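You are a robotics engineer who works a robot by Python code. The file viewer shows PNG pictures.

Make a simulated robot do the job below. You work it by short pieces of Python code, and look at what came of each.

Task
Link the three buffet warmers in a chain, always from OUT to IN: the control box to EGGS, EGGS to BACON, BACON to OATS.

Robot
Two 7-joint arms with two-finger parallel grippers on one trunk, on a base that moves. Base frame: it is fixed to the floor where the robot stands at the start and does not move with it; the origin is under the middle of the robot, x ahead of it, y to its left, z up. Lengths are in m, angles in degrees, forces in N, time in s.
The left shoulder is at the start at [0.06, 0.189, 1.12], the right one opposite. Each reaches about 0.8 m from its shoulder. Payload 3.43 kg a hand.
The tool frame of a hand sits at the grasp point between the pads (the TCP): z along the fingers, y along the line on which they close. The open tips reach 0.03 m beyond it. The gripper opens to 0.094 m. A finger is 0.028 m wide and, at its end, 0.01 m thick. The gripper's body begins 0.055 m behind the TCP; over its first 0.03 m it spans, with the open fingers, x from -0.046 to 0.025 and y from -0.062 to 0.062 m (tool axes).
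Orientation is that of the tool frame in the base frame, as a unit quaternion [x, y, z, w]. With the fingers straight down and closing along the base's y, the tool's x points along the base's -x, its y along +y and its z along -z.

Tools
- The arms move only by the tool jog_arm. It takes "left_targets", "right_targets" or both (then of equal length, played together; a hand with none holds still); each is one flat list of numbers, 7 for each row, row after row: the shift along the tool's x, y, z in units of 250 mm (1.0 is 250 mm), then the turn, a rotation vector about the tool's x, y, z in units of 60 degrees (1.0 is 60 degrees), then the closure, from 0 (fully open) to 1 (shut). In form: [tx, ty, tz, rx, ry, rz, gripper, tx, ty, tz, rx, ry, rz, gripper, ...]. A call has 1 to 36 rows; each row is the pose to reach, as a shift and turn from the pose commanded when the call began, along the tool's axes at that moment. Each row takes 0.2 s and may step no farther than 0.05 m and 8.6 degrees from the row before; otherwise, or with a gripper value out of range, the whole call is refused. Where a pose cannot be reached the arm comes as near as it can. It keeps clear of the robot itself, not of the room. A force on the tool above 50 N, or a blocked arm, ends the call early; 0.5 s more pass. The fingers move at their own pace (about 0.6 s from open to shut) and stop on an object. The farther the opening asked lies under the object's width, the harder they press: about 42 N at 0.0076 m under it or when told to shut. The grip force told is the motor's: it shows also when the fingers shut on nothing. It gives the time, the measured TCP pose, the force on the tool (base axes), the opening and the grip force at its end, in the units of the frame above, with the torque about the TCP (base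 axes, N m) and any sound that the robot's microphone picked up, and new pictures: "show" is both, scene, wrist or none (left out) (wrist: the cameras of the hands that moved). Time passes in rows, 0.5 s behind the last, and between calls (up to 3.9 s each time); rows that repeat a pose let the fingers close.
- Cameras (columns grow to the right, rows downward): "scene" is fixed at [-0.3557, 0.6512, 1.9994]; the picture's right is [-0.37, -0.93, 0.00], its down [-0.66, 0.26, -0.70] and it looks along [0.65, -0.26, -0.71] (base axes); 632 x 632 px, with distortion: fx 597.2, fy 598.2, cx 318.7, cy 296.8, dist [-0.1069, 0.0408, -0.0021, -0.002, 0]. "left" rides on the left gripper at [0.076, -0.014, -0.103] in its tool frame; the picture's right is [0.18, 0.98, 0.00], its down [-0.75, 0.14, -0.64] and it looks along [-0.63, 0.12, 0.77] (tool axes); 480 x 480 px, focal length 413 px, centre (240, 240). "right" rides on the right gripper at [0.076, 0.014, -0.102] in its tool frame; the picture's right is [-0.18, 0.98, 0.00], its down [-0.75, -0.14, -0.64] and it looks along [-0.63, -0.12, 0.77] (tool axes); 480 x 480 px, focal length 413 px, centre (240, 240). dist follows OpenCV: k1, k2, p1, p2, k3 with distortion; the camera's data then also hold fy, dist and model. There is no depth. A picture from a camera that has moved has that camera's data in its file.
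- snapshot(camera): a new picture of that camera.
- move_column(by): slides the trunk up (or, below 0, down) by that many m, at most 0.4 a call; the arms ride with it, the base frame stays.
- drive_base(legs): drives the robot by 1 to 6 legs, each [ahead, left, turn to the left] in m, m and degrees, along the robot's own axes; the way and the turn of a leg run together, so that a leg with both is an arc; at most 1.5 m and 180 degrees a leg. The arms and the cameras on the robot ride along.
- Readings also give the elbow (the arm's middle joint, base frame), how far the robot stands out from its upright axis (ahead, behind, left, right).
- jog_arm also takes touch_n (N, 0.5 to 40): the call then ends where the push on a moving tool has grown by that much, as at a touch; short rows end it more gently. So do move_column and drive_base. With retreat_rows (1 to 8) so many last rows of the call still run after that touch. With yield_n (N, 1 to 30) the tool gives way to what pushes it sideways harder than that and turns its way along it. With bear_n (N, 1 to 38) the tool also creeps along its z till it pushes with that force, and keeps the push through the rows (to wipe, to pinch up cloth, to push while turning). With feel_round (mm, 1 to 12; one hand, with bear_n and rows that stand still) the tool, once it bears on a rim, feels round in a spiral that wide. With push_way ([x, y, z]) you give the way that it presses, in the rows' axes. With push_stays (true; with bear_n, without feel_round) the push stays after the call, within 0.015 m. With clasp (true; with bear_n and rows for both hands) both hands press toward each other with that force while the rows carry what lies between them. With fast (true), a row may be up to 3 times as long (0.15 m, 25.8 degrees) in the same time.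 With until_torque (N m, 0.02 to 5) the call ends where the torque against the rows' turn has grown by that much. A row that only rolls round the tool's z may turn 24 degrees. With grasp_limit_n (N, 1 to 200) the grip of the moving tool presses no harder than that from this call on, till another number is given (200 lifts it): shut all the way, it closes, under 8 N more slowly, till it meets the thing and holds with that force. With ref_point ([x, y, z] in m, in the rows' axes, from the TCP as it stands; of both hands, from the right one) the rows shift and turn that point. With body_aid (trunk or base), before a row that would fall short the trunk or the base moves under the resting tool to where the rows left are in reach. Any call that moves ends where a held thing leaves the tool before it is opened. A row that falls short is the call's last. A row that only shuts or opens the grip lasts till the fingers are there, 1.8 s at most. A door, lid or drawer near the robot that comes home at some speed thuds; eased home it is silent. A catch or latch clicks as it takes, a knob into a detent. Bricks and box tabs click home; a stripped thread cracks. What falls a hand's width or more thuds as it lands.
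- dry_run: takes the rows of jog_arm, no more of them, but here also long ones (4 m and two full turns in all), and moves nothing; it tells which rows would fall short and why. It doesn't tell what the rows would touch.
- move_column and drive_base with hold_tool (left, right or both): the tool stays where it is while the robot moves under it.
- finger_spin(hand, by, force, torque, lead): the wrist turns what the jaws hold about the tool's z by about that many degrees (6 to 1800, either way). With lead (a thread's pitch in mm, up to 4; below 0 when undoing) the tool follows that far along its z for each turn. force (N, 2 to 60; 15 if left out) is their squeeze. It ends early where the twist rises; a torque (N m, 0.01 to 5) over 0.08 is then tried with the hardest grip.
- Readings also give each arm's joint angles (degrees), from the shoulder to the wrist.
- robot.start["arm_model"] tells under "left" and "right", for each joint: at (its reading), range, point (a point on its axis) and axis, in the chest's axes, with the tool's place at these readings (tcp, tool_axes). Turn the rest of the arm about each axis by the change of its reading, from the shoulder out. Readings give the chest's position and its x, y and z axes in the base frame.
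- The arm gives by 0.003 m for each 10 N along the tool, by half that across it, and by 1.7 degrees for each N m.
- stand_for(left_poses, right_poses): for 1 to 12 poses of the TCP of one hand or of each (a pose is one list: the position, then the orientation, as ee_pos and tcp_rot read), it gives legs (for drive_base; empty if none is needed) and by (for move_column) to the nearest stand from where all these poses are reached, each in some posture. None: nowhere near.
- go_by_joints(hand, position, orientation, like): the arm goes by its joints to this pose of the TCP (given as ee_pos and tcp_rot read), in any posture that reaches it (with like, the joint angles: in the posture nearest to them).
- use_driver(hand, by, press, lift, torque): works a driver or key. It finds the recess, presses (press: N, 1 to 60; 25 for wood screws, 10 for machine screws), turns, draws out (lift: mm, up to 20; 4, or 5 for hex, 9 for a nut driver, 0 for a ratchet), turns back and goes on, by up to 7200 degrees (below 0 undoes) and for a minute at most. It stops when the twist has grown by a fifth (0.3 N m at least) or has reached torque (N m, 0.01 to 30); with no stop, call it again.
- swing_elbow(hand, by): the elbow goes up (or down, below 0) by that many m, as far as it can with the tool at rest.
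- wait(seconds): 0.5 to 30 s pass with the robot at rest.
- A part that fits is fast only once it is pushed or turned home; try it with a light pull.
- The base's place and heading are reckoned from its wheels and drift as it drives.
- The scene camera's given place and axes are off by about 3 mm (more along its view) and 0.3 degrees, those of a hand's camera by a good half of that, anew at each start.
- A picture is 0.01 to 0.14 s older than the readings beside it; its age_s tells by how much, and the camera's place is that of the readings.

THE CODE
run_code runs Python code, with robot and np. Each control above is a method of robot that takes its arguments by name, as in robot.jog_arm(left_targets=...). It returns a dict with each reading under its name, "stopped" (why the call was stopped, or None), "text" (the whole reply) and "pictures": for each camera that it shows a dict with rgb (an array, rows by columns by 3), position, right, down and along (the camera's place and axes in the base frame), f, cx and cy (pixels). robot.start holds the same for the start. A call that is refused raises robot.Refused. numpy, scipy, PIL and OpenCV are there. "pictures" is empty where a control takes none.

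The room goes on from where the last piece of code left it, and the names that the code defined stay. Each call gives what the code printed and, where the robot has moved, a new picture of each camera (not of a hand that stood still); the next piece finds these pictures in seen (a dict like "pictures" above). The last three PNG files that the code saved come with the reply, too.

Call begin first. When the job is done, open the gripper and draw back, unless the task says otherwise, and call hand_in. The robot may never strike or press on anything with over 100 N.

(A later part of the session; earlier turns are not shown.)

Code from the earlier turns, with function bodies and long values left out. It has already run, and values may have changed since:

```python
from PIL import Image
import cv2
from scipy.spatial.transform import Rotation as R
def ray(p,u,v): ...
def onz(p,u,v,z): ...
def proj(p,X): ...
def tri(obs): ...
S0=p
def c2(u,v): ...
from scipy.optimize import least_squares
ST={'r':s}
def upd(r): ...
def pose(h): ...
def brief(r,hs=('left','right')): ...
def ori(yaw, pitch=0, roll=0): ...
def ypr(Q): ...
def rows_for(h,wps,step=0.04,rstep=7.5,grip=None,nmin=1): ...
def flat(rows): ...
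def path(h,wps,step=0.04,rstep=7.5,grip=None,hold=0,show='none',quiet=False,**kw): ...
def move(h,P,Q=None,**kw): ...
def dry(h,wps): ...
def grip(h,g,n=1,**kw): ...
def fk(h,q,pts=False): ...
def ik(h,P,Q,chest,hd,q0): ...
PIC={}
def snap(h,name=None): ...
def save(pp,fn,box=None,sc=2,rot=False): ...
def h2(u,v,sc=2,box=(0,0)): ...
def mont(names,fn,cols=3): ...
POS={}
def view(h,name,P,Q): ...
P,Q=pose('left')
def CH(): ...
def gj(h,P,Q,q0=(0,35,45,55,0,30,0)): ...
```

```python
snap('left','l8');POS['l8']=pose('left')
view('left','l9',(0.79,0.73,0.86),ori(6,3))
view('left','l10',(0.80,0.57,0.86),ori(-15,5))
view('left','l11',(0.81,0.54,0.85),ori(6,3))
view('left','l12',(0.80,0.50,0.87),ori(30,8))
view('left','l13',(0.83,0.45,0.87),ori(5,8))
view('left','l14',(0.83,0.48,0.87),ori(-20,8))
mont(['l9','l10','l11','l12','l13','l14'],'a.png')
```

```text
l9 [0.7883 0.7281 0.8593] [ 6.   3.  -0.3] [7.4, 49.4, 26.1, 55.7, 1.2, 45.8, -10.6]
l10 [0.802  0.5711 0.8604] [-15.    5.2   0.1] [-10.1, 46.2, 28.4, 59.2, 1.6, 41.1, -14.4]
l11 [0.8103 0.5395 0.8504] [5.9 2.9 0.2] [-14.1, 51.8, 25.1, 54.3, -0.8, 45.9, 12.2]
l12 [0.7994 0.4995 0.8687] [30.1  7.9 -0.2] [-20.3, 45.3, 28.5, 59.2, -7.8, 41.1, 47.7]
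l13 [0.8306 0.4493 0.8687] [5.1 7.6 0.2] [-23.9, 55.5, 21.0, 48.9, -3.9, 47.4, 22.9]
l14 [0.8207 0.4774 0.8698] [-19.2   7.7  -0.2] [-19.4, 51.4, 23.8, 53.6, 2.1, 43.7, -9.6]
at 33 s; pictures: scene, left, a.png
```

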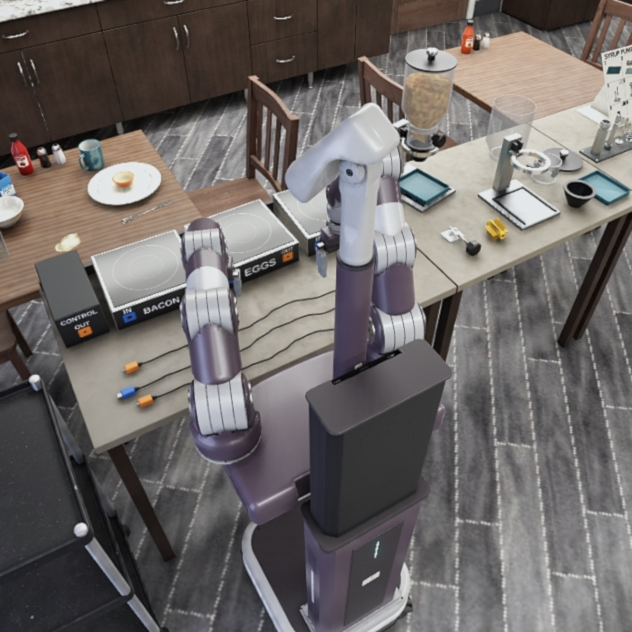

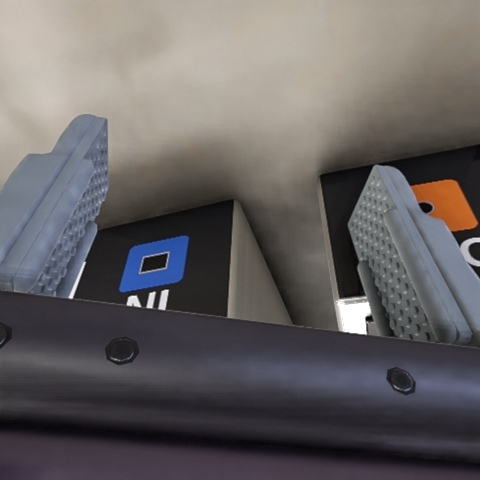

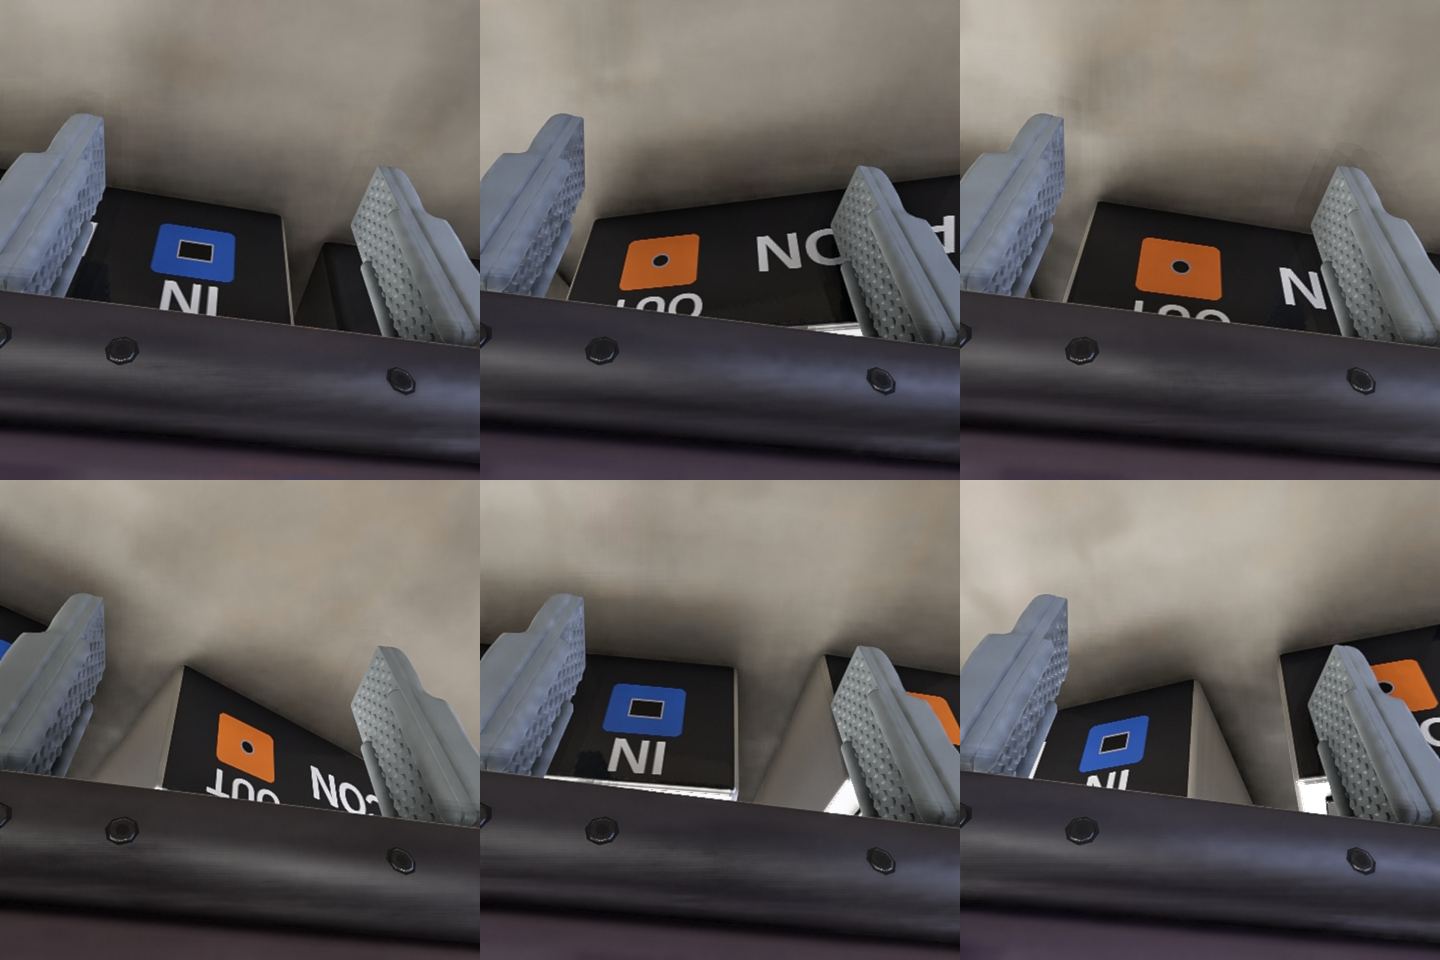

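```python
brief(ST['r'],('left',))
P,Q=pose('left')
move('left',P+[-0.05,0,0.02],hold=1)
sc=robot.snapshot(camera='scene')['pictures']['scene']
a=Image.fromarray(S0['rgb']).crop((20,200,320,360)).resize((1200,640),Image.BICUBIC);b=Image.fromarray(sc['rgb']).crop((20,200,320,360)).resize((1200,640),Image.BICUBIC)
Image.fromarray(np.vstack([np.array(a),np.array(b)])).save('a.png')
```

```text
t 32.9 stopped: None
  left [0.8207 0.4774 0.8698] ypr [-19.2   7.7  -0.2] F [-18.4, -16.7, -2.5] M [-0.16, 0.09, 0.46] w 0.0918 g 0.1 q [-19.4, 51.4, 23.8, 53.6, 2.1, 43.7, -9.6]
t 34.1 stopped: None
  left [0.7785 0.4811 0.8907] ypr [-20.1   8.3  -0. ] F [0.2, 0.9, -0.3] M [-0.02, -0.01, 0.04] w 0.0942 g 0.0 q [-20.3, 37.5, 30.7, 66.7, 2.0, 36.8, -9.6]
at 34 s; pictures: scene, left, a.png
```

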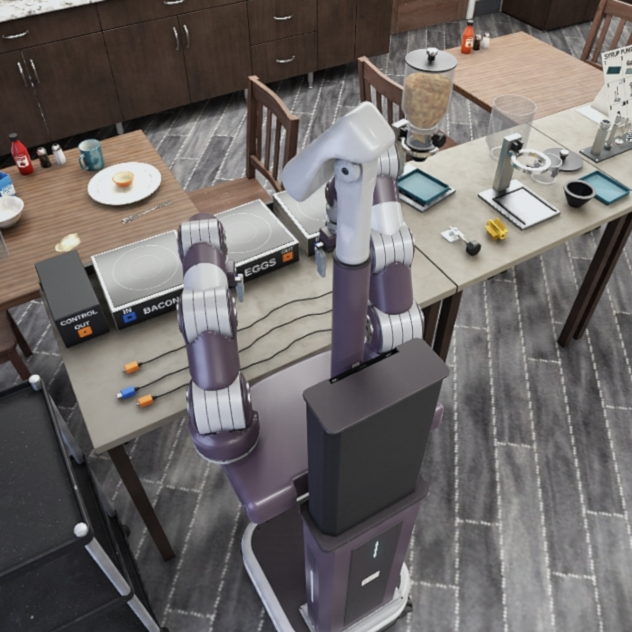

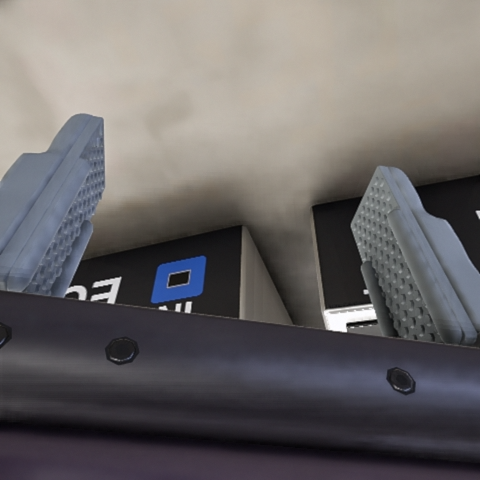

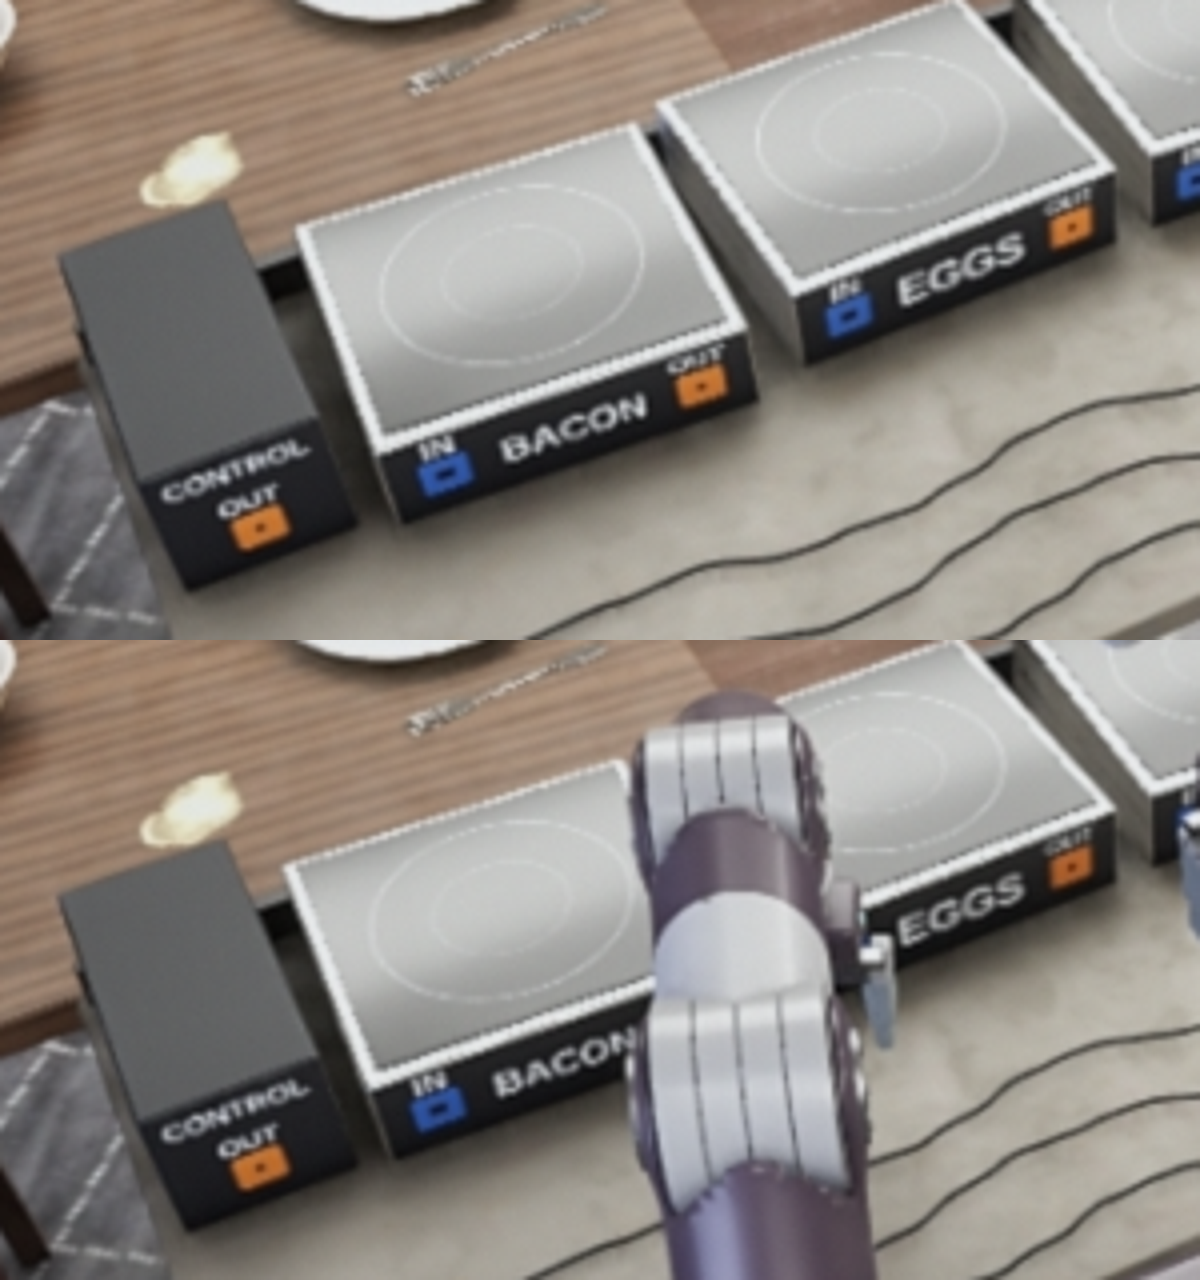

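```python
import contourpy
```

```text
Traceback (most recent call last):
  File "code12", line 2, in <module>
    import contourpy
ModuleNotFoundError: No module named 'contourpy'
at 34 s; pictures: none, as the robot has not moved
```

```python
from scipy import ndimage as ndi
def chroma(pp,col):
    a=pp['rgb'].astype(float)
    return a[...,0]-a[...,2] if col=='o' else a[...,2]-a[...,0]
def subpix(ch,cnt,thr):
    g=ndi.gaussian_filter(ch,0.6);gy,gx=np.gradient(ndi.gaussian_filter(ch,1.2))
    pts=cnt.astype(float).copy()
    n=np.c_[gx[cnt[:,1],cnt[:,0]],gy[cnt[:,1],cnt[:,0]]];n/=np.linalg.norm(n,axis=1)[:,None]+1e-9
    ts=np.linspace(-3,3,25);out=[]
    for q,m in zip(pts,n):
        v=ndi.map_coordinates(g,[q[1]+ts*m[1],q[0]+ts*m[0]],order=1)
        th=(v[0]+v[-1])/2
        if v[-1]-v[0]<thr*0.6: continue
        k=np.where((v[:-1]<th)&(v[1:]>=th))[0]
        if len(k)!=1: continue
        k=k[0];t=ts[k]+(th-v[k])/(v[k+1]-v[k])*0.25
        out.append(q+t*m)
    return np.array(out)
def plates(pp,col):
    ch=chroma(pp,col);thr=60 if col=='o' else 52
    m=(ndi.gaussian_filter(ch,0.7)>thr).astype(np.uint8)
    cs,hi=cv2.findContours(m,cv2.RETR_CCOMP,cv2.CHAIN_APPROX_NONE);res=[]
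    for i,c in enumerate(cs):
        if hi[0][i][3]!=-1 or cv2.contourArea(c)<500: continue
        holes=[cs[j] for j in range(len(cs)) if hi[0][j][3]==i and cv2.contourArea(cs[j])>20]
        if not holes: continue
        hc=max(holes,key=cv2.contourArea)
        o=subpix(ch,c[:,0],thr);hh=subpix(ch,hc[:,0],thr)
        if len(hh)<8: continue
        res.append(dict(out=o,hole=hh,c=hh.mean(0),sol=cv2.contourArea(c)/cv2.contourArea(cv2.convexHull(c))))
    return res
for n in PIC:
    for col in 'ob':
        for d in plates(PIC[n],col): print(n,col,d['c'].round(1),len(d['out']),len(d['hole']),round(d['sol'],3))
```

```text
l1 o [291.7 179.7] 153 31 0.978
l2 o [211.6 212.1] 224 48 0.978
l3 o [247.7 230.7] 195 41 0.974
l4 b [128.5 194. ] 232 102 0.937
l5 b [146.5 221.6] 204 86 0.976
l6 b [228.1 212.9] 213 90 0.977
l7 b [222.3 211.1] 216 91 0.978
l8 b [202.5 215.9] 142 56 0.969
l9 b [195.  250.8] 240 102 0.978
l10 o [180.3 260.2] 232 47 0.976
l11 o [220.3 266.4] 253 51 0.977
l12 o [246.9 266.6] 195 38 0.976
l13 b [166.  228.3] 230 102 0.976
l14 b [154.2 262.2] 202 85 0.972
at 34 s; pictures: none, as the robot has not moved
```

```python
CAL={'left':np.zeros(6),'right':np.zeros(6)}
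def corr(pp,c):
    M=np.array([pp['right'],pp['down'],pp['along']]).T
    M2=R.from_matrix(M).as_matrix()@R.from_rotvec(np.radians(c[3:])).as_matrix()
    q=dict(pp);q['position']=np.array(pp['position'])+M@c[:3]/1000;q['right'],q['down'],q['along']=M2.T;return q
def rays(pp,uv):
    uv=np.atleast_2d(uv)
    x=(uv[:,0]+0.5-pp['cx'])/pp['f'];y=(uv[:,1]+0.5-pp['cy'])/pp['f']
    return np.outer(x,pp['right'])+np.outer(y,pp['down'])+pp['along']
def toplane(pp,uv,sk):
    C=np.array(sk[:3]);a=np.radians(sk[3]);n=np.array([np.cos(a),np.sin(a),0]);l=np.array([-n[1],n[0],0])
    d=rays(pp,uv);X=pp['position']+d*(((C-pp['position'])@n)/(d@n))[:,None]-C
    return np.c_[X@l,X[:,2]]*1000
def sdrr(p,w,h,r):
    q=np.abs(p)-[w/2-r,h/2-r]
    return np.linalg.norm(np.maximum(q,0),axis=1)+np.minimum(q.max(1),0)-r
def getd(n,col):
    ds=plates(PIC[n],col);return max(ds,key=lambda d:len(d['out']))
def skres(pp,d,col,sk,sh):
    a=sdrr(toplane(pp,d['out'],sk),*sh[:3])
    hp=toplane(pp,d['hole'],sk)
    b=np.linalg.norm(hp,axis=1)-sh[3]/2 if col=='o' else sdrr(hp,sh[4],sh[5],0.3)
    return np.r_[a,b]
def bundle(h,OB,init,sh0,fixcal=False,fixsh=False):
    keys=list(OB);D={(n,k):getd(n,OB[k][0]) for k in keys for n in OB[k][1]}
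    names=sorted({n for n,k in D})
    x0=np.r_[CAL[h],sh0,np.concatenate([np.array(init[k])*[1000,1000,1000,1] for k in keys]),np.zeros(6*len(names))]
    o2=12+4*len(keys)
    def f(x):
        res=[(x[:6]-(CAL[h] if fixcal else 0))/np.array([1.7]*3+[.2]*3)*(30 if fixcal else 1),(x[6:12]-sh0)*(100 if fixsh else 0.01),x[o2:]/np.tile([.3]*3+[.1]*3,len(names))]
        for (n,k),d in D.items():
            i=keys.index(k);j=names.index(n);sk=x[12+4*i:16+4*i]/[1000,1000,1000,1]
            e=skres(corr(PIC[n],x[:6]+x[o2+6*j:o2+6*j+6]),d,OB[k][0],sk,x[6:12]);res.append(np.tanh(e/1.5)*1.5/0.4)
        return np.concatenate(res)
    def f0(y):
        x=x0.copy();x[12:o2]=y;res=[]
        for (n,k),d in D.items():
            i=keys.index(k);sk=x[12+4*i:16+4*i]/[1000,1000,1000,1]
            res.append(toplane(corr(PIC[n],CAL[h]),d['c'],sk)[0])
        return np.r_[np.concatenate(res),(y-x0[12:o2])*np.tile([.01,.01,.01,10],len(keys))]
    x0[12:o2]=least_squares(f0,x0[12:o2]).x
    o=least_squares(f,x0);x=o.x
    sd=np.sqrt(np.diag(np.linalg.inv(o.jac.T@o.jac)))
    print('cal',x[:6].round(2),'sd',sd[:6].round(2));print('shape',x[6:12].round(2),'rms',np.sqrt(np.mean(o.fun**2))*0.4)
    out={}
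    for i,k in enumerate(keys):
        out[k]=x[12+4*i:16+4*i]/[1000,1000,1000,1];print(k,out[k],sd[12+4*i:16+4*i].round(2))
    print('per-view max',np.abs(x[o2:].reshape(-1,6)).max(0).round(2))
    return x[:6],x[6:12],out
OB={'ctlO':('o',['l1','l2','l3']),'bacI':('b',['l5','l6','l7','l8','l9']),'bacO':('o',['l10','l11','l12']),'eggI':('b',['l13','l14'])}
init={'ctlO':(0.84,0.85,0.82,8),'bacI':(0.845,0.725,0.82,6),'bacO':(0.865,0.54,0.82,6),'eggI':(0.89,0.43,0.82,9.5)}
cal,SH,SK=bundle('left',OB,init,np.array([36,32,4,7,15,10.]))
```

```text
cal [ 1.98 -2.5   1.6   0.09 -0.02 -0.04] sd [0.76 0.93 1.02 0.12 0.13 0.12]
shape [32.6  28.88  3.8   8.08 14.59 10.92] rms 0.12230763028524237
ctlO [0.8242 0.8461 0.8322 8.6719] [0.57 0.63 1.03 0.29]
bacI [0.8273 0.7227 0.8332 5.3597] [0.48 0.6  1.   0.2 ]
bacO [0.844  0.5432 0.833  5.5269] [0.54 0.62 0.98 0.21]
eggI [0.8743 0.4299 0.8328 9.546 ] [0.58 0.66 1.01 0.23]
per-view max [0.33 0.62 0.54 0.13 0.14 0.04]
at 34 s; pictures: none, as the robot has not moved
```

```python
TZ=0.793
SK['eggO']=np.r_[SK['eggI'][:3]-0.1803*np.array([-np.sin(np.radians(9.5)),np.cos(np.radians(9.5)),0]),9.5]
SK['oatI']=np.r_[onz(S0,*c2(1197,342),0.833),6.2]
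print(SK['eggO'],onz(S0,*c2(1071,387),0.833),SK['oatI'],onz(S0,*c2(849,476),0.833),onz(S0,*c2(260,688),0.833))
def UV(yaw):
    a=np.radians(yaw);return np.array([np.cos(a),np.sin(a),0]),np.array([-np.sin(a),np.cos(a),0])
def boxes():
    B=[]
    for k,off,w,top in (('ctlO',0,0.115,0.935),('bacI',-0.09,0.255,0.88),('eggI',-0.09,0.255,0.88),('oatI',-0.09,0.255,0.88)):
        u,v=UV(SK[k][3]);B.append((k,SK[k][:3]+v*off,u,v,w,top))
    return B
def handpts(h,w):
    def bx(x,y,z,n=4): return np.array([(a,b,c) for a in np.linspace(*x,n) for b in np.linspace(*y,n) for c in np.linspace(*z,n)])
    cy=-0.014 if h=='left' else 0.014
    L=[bx((-.014,.014),(sg*w/2,sg*(w/2+.011)),(0.0,.03)) for sg in (1,-1)]+[bx((-.015,.015),(sg*w/2,sg*(w/2+.022)),(-.055,0.0),5) for sg in (1,-1)]
    L+=[bx((-.046,.025),(-.062,.062),(-.085,-.055),6),bx((-.05,.05),(-.07,.07),(-.14,-.085),5),bx((.056,.10),(cy-.025,cy+.025),(-.128,-.083))]
    return np.vstack(L)
def clear(h,P,Q,w=None):
    w=ST['r'][h+'_width'] if w is None else w
    X=Q.apply(handpts(h,w))+P;best=(9,'')
    for k,c,u,v,W,top in boxes():
        d=X-c;q=np.c_[np.abs(d@u-0.11)-0.11,np.abs(d@v)-W/2,X[:,2]-top]
        sd=np.linalg.norm(np.maximum(q,0),axis=1)+np.minimum(q.max(1),0)
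        if sd.min()<best[0]: best=(round(float(sd.min()),4),k)
    return best,round(float(X[:,2].min()-TZ),4)
def check(h,wps,m=0.012,mt=0.01):
    Pa,Qa=pose(h);worst=((9,''),9)
    for Pb,Qb in wps:
        Pb=np.array(Pb);Qb=Qa if Qb is None else Qb;rv=(Qa.inv()*Qb).as_rotvec()
        for t in np.linspace(0.1,1,10):
            b,tz=clear(h,Pa+(Pb-Pa)*t,Qa*R.from_rotvec(rv*t));worst=(min(worst[0],b),min(worst[1],tz))
        Pa,Qa=Pb,Qb
    assert worst[0][0]>m and worst[1]>mt,worst
    return worst
def view(h,name,P,Q):
    c=check(h,[(P,Q)])
    r=move(h,P,Q,hold=3,quiet=True)
    if r['stopped'] or np.linalg.norm(r[h+'_wrist_force'])>5 or 'short' in r['text']: print('STOP',r['text']);raise Exception('stopped')
    snap(h,name);POS[name]=pose(h)
    print(name,POS[name][0],ypr(POS[name][1]).round(1),ST['r'][h+'_joint angles'],c)
print('l14',clear('left',*POS['l14']))
view('left','l15',(0.76,0.56,0.89),ori(5,8))
view('left','l16',(0.76,0.72,0.89),ori(5,8))
view('left','l17',(0.66,0.76,0.90),ori(8,-10))
mont(['l15','l16','l17'],'a.png')
```

```text
[0.9041 0.2521 0.8328 9.5   ] [0.9019 0.2563 0.833 ] [0.9152 0.1516 0.833  6.2   ] [0.8702 0.4338 0.833 ] [0.8181 0.8509 0.833 ]
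l14 ((-0.0109, 'bacI'), 0.045)
l15 [0.7601 0.5623 0.8904] [ 5.3  8.  -0.3] [-12.1, 31.3, 34.4, 73.8, -1.8, 32.4, 10.5] ((0.0329, 'bacI'), 0.0653)
l16 [0.7584 0.7178 0.8887] [4.9 7.9 0.5] [7.5, 34.9, 32.2, 70.2, 2.1, 34.7, -12.8] ((0.0436, 'ctlO'), 0.0653)
l17 [0.6618 0.7635 0.8998] [  8.  -10.   -0.3] [15.5, 32.3, 31.1, 75.3, -2.9, 51.0, -13.8] ((0.0521, 'ctlO'), 0.0651)
at 39 s; pictures: scene, left, a.png
```

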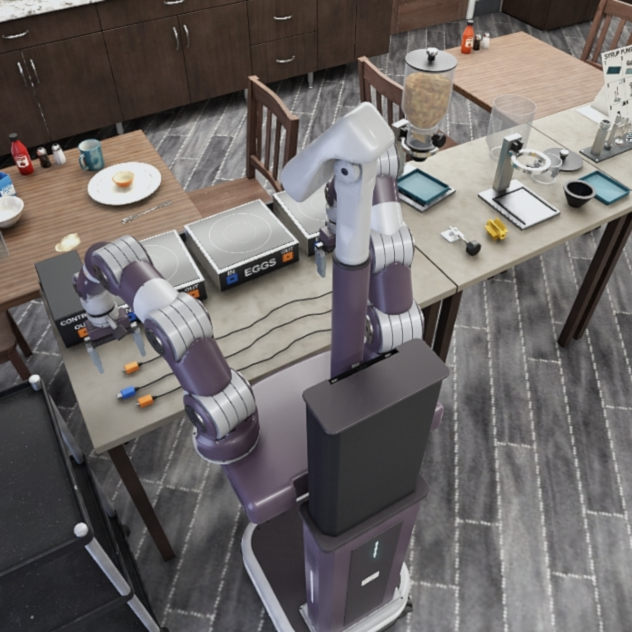

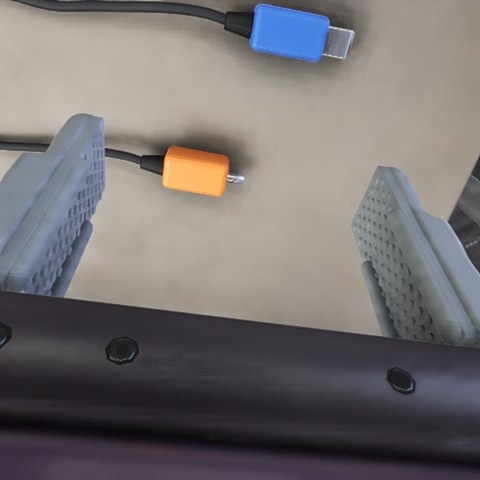

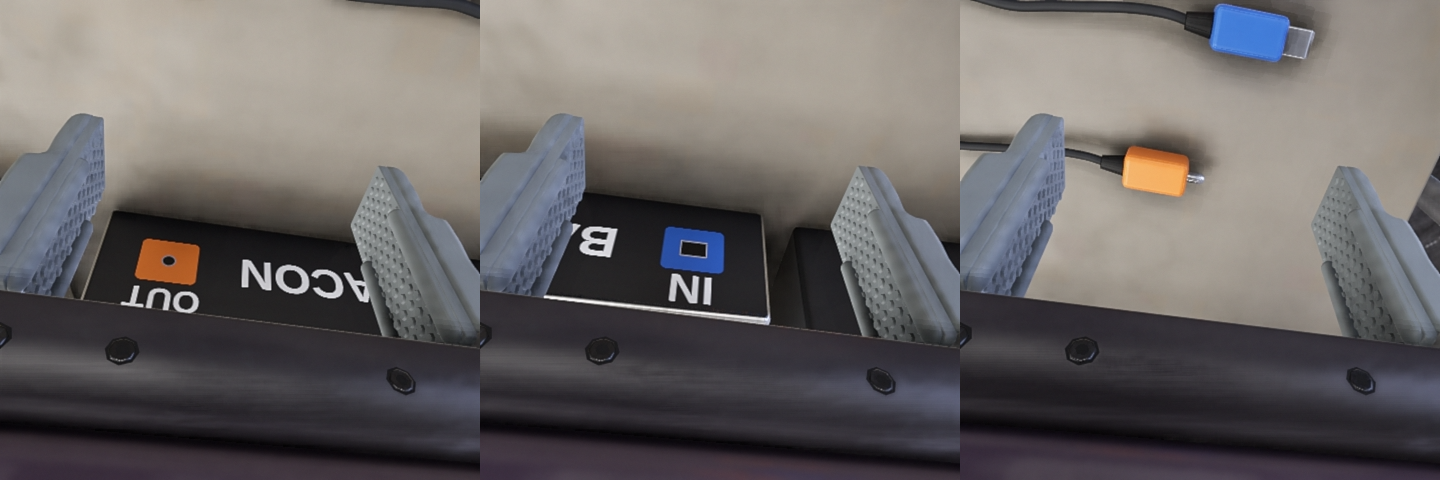

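```python
CAL['left']=cal
def at(k,back,side,z):
    u,v=UV(SK[k][3]);P=SK[k][:3]-u*back+v*side;P[2]=z;return P
view('right','r1',at('oatI',0.10,0.0,0.91),ori(6,8))
view('right','r2',at('oatI',0.065,-0.02,0.86),ori(25,8))
view('right','r3',at('oatI',0.065,0.02,0.86),ori(-15,8))
view('right','r4',at('eggO',0.05,0.0,0.85),ori(9,3))
view('right','r5',at('eggO',0.065,0.03,0.86),ori(-20,8))
view('right','r6',at('eggO',0.07,-0.03,0.87),ori(35,8))
view('right','r7',at('eggI',0.08,-0.04,0.87),ori(35,8))
view('right','r8',at('eggI',0.055,-0.0,0.85),ori(9,5))
view('right','r9',at('eggI',0.12,-0.0,0.93),ori(0,8))
mont(['r%d'%i for i in range(1,10)],'a.png')
```

```text
r1 [0.8139 0.1428 0.9095] [ 6.1  8.1 -0.4] [18.2, 47.5, -2.7, 96.9, 3.9, 30.4, -19.1] ((0.0822, 'oatI'), 0.0853)
r2 [0.8528 0.1239 0.8588] [25.   8.   0.2] [20.7, 60.7, -3.7, 81.8, 9.0, 35.1, -44.4] ((0.0287, 'oatI'), 0.0353)
r3 [0.8496 0.1615 0.8619] [-15.2   7.9   0. ] [14.0, 57.2, -1.8, 85.8, -2.3, 30.7, 11.5] ((0.0274, 'eggI'), 0.0341)
r4 [0.8533 0.245  0.848 ] [ 8.9  3.  -0. ] [5.3, 61.9, -2.5, 79.2, 0.5, 38.2, -6.2] ((0.0271, 'eggI'), 0.0263)
r5 [0.8346 0.2711 0.8589] [-19.6   8.5   0.1] [0.4, 54.6, 1.0, 88.2, -7.8, 28.9, 34.1] ((0.0182, 'eggI'), 0.0253)
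r6 [0.8404 0.2106 0.8721] [34.8  8.   0.4] [11.1, 53.6, 1.3, 86.4, 9.5, 32.7, -45.2] ((0.0221, 'oatI'), 0.0352)
r7 [0.8026 0.3748 0.87  ] [35.1  7.9 -0.2] [-9.9, 50.8, 3.7, 89.6, 4.5, 28.3, -20.7] ((0.024, 'oatI'), 0.0453)
r8 [0.8181 0.4225 0.8502] [8.6 5.  0.1] [-15.5, 60.5, 0.7, 76.7, -1.9, 37.2, 16.7] ((0.0278, 'bacI'), 0.0259)
r9 [0.7576 0.4125 0.9288] [ 0.4  8.1 -0.1] [-18.4, 39.3, 4.4, 97.6, -7.0, 31.6, 32.2] ((0.0335, 'bacI'), 0.034)
at 54 s; pictures: scene, right, a.png
```

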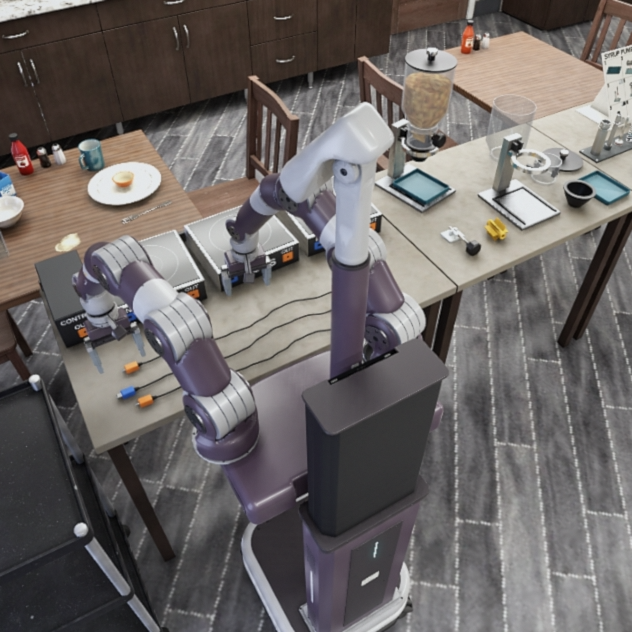

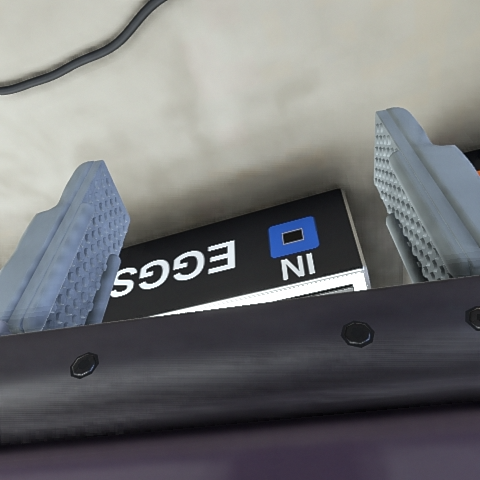

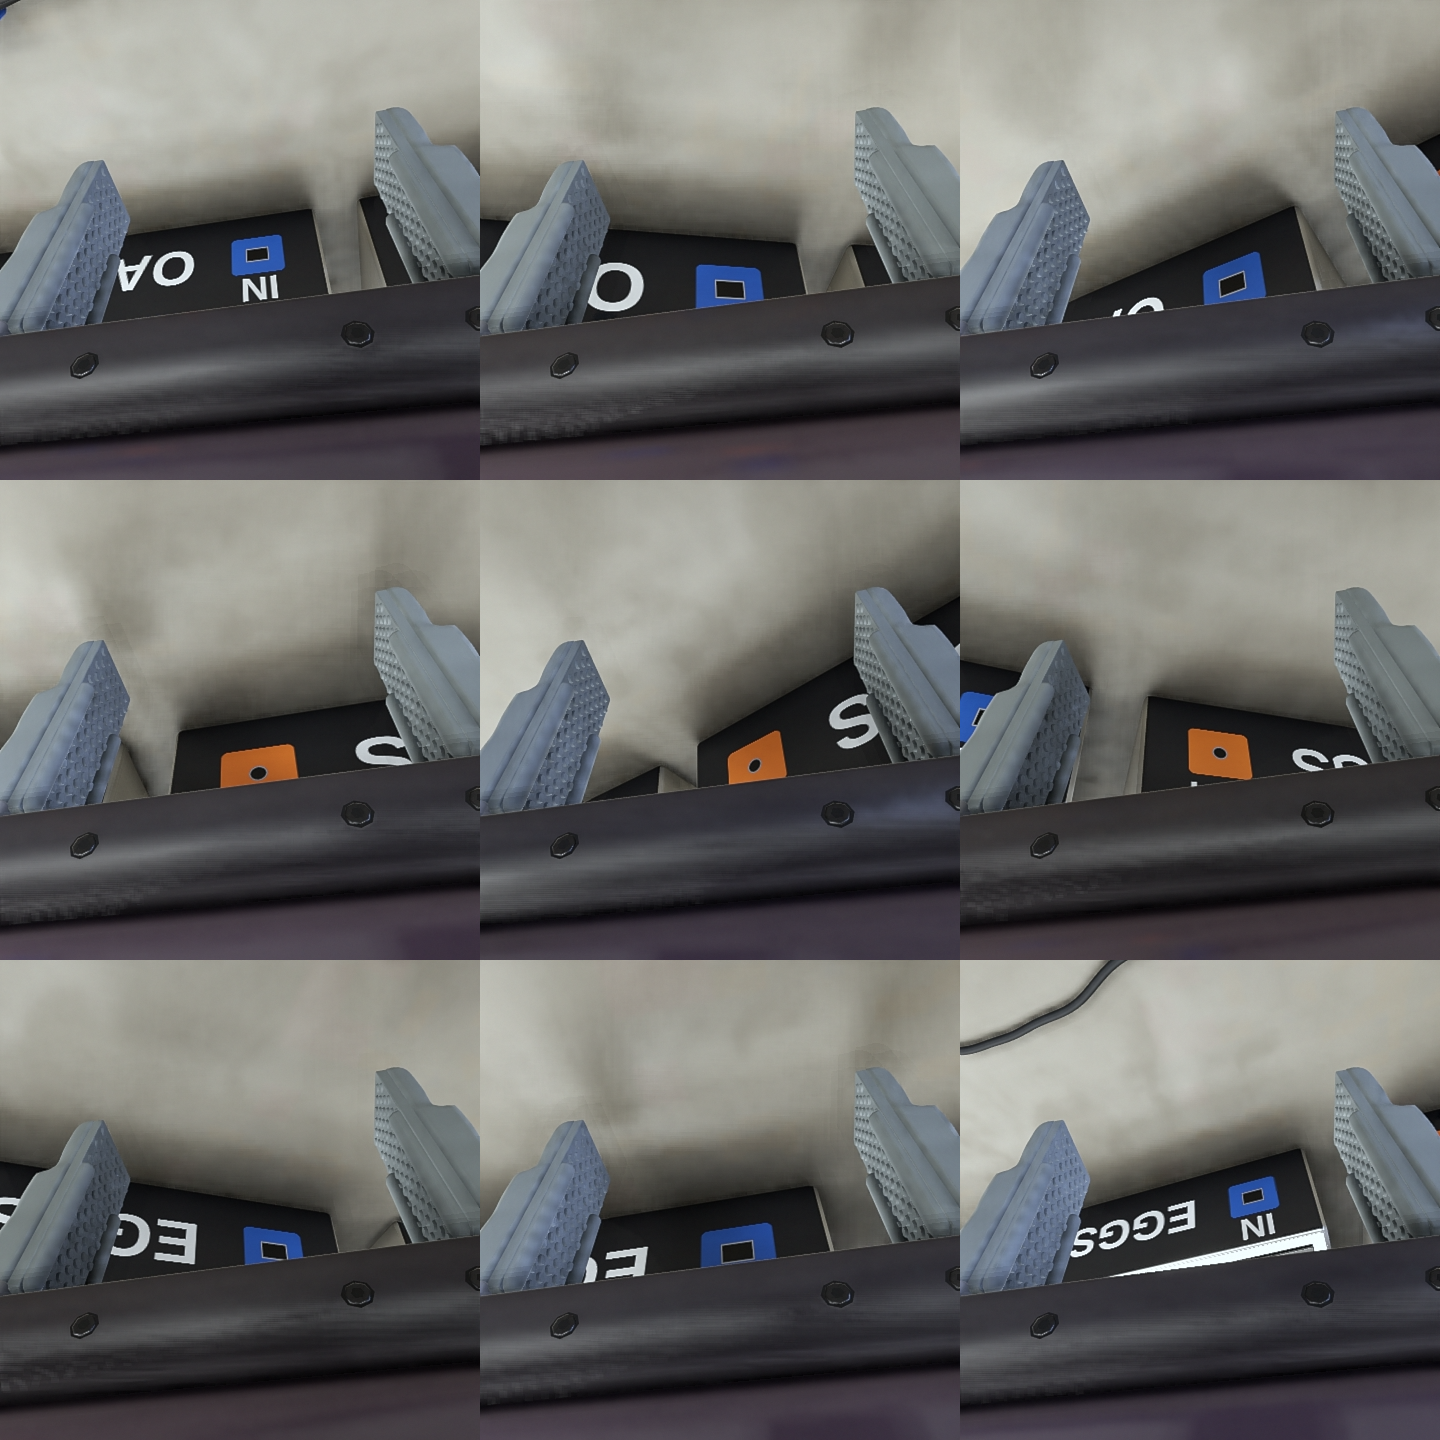

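```python
view('right','r10',at('eggI',0.06,0.0,0.885),ori(9,12))
view('right','r11',at('eggI',0.07,-0.03,0.895),ori(38,12))
view('right','r12',at('eggO',0.06,0.025,0.895),ori(-22,12))
view('right','r13',at('eggO',0.06,0.0,0.875),ori(9,16))
view('right','r14',at('oatI',0.06,0.0,0.875),ori(6,16))
view('right','r15',at('oatI',0.10,0.0,0.96),ori(6,-3))
mont(['r%d'%i for i in range(10,16)],'a.png')
def okpts(h,uv):
    return uv[:,1]<((336-0.124*uv[:,0]) if h=='right' else (292+0.114*uv[:,0]))-6
def getd(n,col):
    ds=plates(PIC[n],col);d=max(ds,key=lambda d:len(d['out']));h='left' if n[0]=='l' else 'right'
    d['out']=d['out'][okpts(h,d['out'])];d['hole']=d['hole'][okpts(h,d['hole'])];return d
OBR={'oatI':('b',['r1','r2','r3','r14','r15']),'eggO':('o',['r4','r5','r6','r12','r13']),'eggI':('b',['r9','r10','r11'])}
calr,SHr,SKr=bundle('right',OBR,SK,SH)
```

```text
r10 [0.8161 0.4184 0.8844] [ 8.8 11.6  0.3] [-15.8, 50.9, 3.7, 85.4, -6.0, 28.7, 20.4] ((0.0337, 'bacI'), 0.0597)
r11 [0.8107 0.3914 0.8973] [38.  11.9 -0.2] [-10.5, 46.5, 5.2, 89.7, 8.2, 27.3, -26.1] ((0.0248, 'eggI'), 0.06)
r12 [0.8414 0.2634 0.8941] [-22.   11.9   0.3] [0.7, 47.1, 6.4, 87.5, -11.7, 28.8, 39.5] ((0.0128, 'eggI'), 0.0697)
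r13 [0.8439 0.2422 0.8743] [ 9.1 16.1 -0.1] [6.2, 46.7, 8.9, 91.0, 6.2, 17.5, -12.5] ((0.0148, 'eggI'), 0.0493)
r14 [0.8533 0.1433 0.8747] [ 6.  15.8  0.2] [18.3, 48.8, 8.5, 86.0, 12.2, 21.8, -26.6] ((0.0366, 'oatI'), 0.0485)
r15 [0.8169 0.143  0.9608] [ 6.  -2.9 -0.3] [16.7, 45.5, 0.9, 81.1, -1.3, 55.1, -13.5] ((0.0456, 'oatI'), 0.0576)
cal [-0.99 -1.52  0.21 -0.    0.15  0.03] sd [0.71 1.16 1.06 0.13 0.14 0.13]
shape [32.44 28.77  3.55  8.05 14.45 10.77] rms 0.11105317351712754
oatI [0.9204 0.1461 0.8339 5.9147] [0.49 0.59 1.48 0.23]
eggO [0.9045 0.2516 0.8343 9.8788] [0.46 0.57 1.44 0.23]
eggI [0.8744 0.4287 0.8338 9.9464] [0.55 0.6  1.5  0.25]
per-view max [0.54 0.52 0.39 0.19 0.2  0.03]
at 64 s; pictures: scene, right, a.png
```

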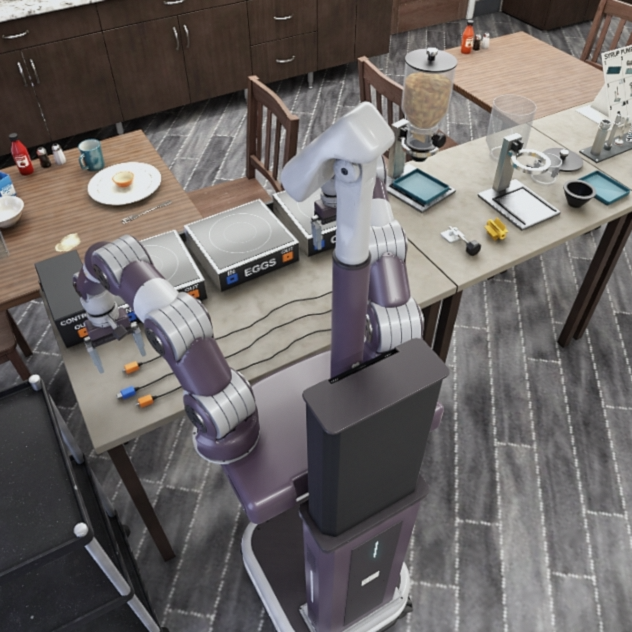

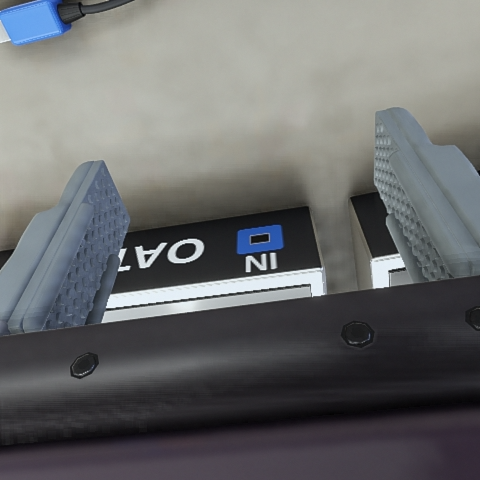

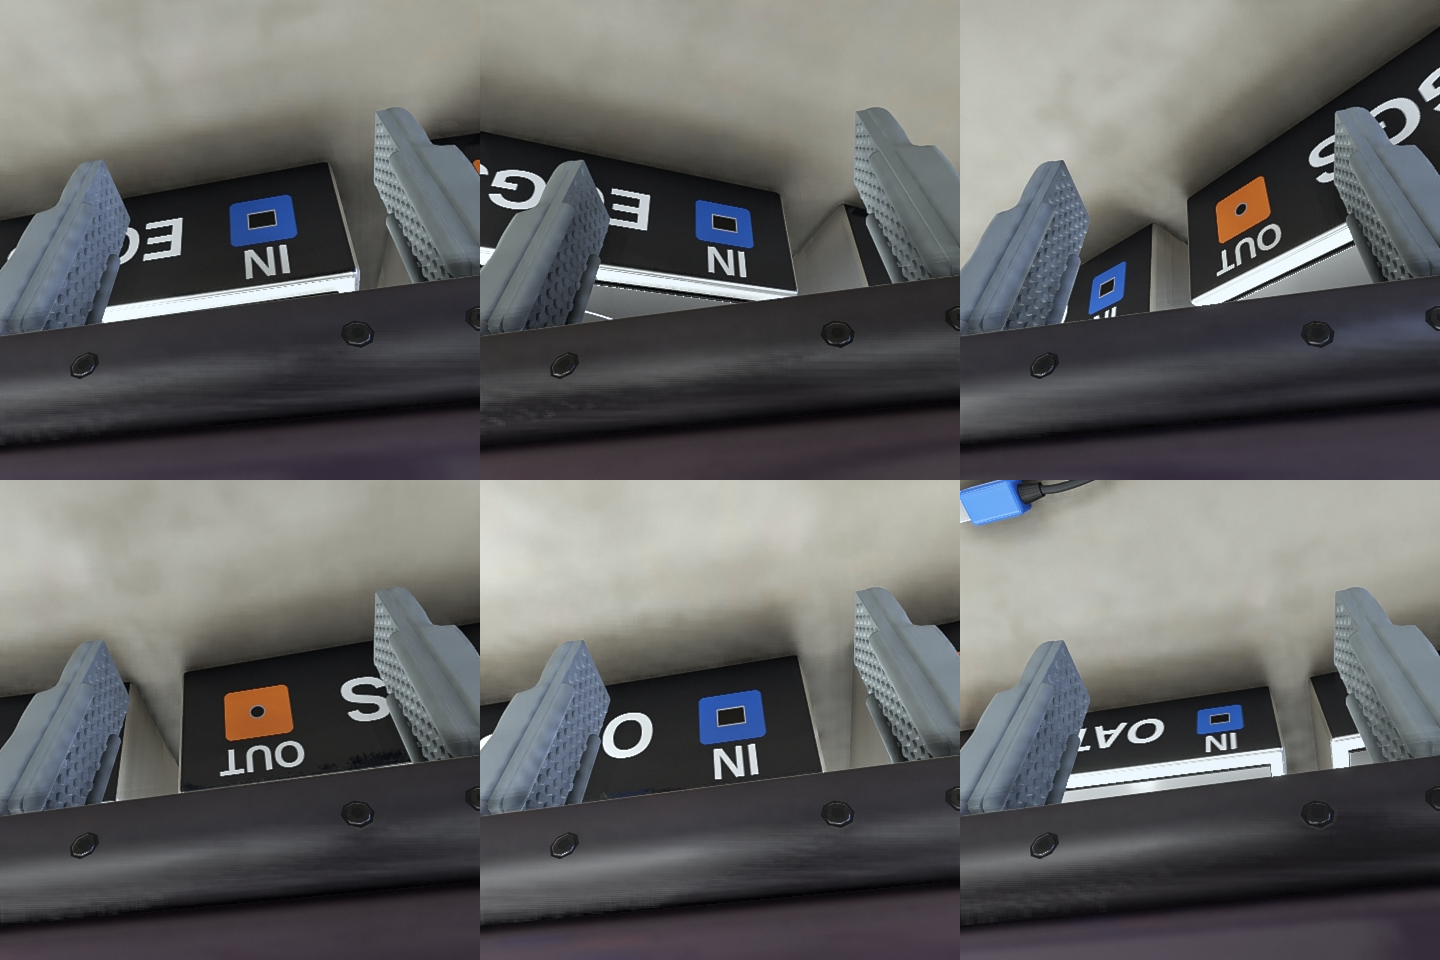

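```python
CAL['right']=calr;SK.update(SKr)
view('right','r16',(0.78,0.03,0.90),ori(8,0))
view('right','r17',(0.78,0.03,0.87),ori(-35,0))
view('right','r18',(0.785,0.02,0.87),ori(-80,-5))
view('right','r19',(0.78,0.04,0.86),ori(-80,10))
mont(['r%d'%i for i in range(16,20)],'a.png',2)
Image.open('a.png').resize((1600,1600),Image.BICUBIC).save('a.png')
```

```text
r16 [0.7779 0.0282 0.9012] [ 8.  -0.  -0.2] [31.6, 47.3, 5.9, 84.3, -0.2, 42.4, -31.1] ((0.1051, 'oatI'), 0.077)
r17 [0.7818 0.0321 0.8679] [-35.3  -0.    0.1] [31.3, 50.8, 7.7, 82.2, 0.3, 39.1, 12.0] ((0.0886, 'oatI'), 0.047)
r18 [0.7842 0.0199 0.8708] [-80.1  -5.2  -0. ] [34.2, 54.1, 6.1, 76.9, 6.0, 46.1, 50.0] ((0.0774, 'oatI'), 0.0447)
r19 [0.7815 0.0409 0.8579] [-79.7  10.   -0.2] [26.4, 47.9, 11.7, 86.0, -17.5, 30.8, 76.6] ((0.0788, 'oatI'), 0.035)
at 70 s; pictures: scene, right, a.png
```

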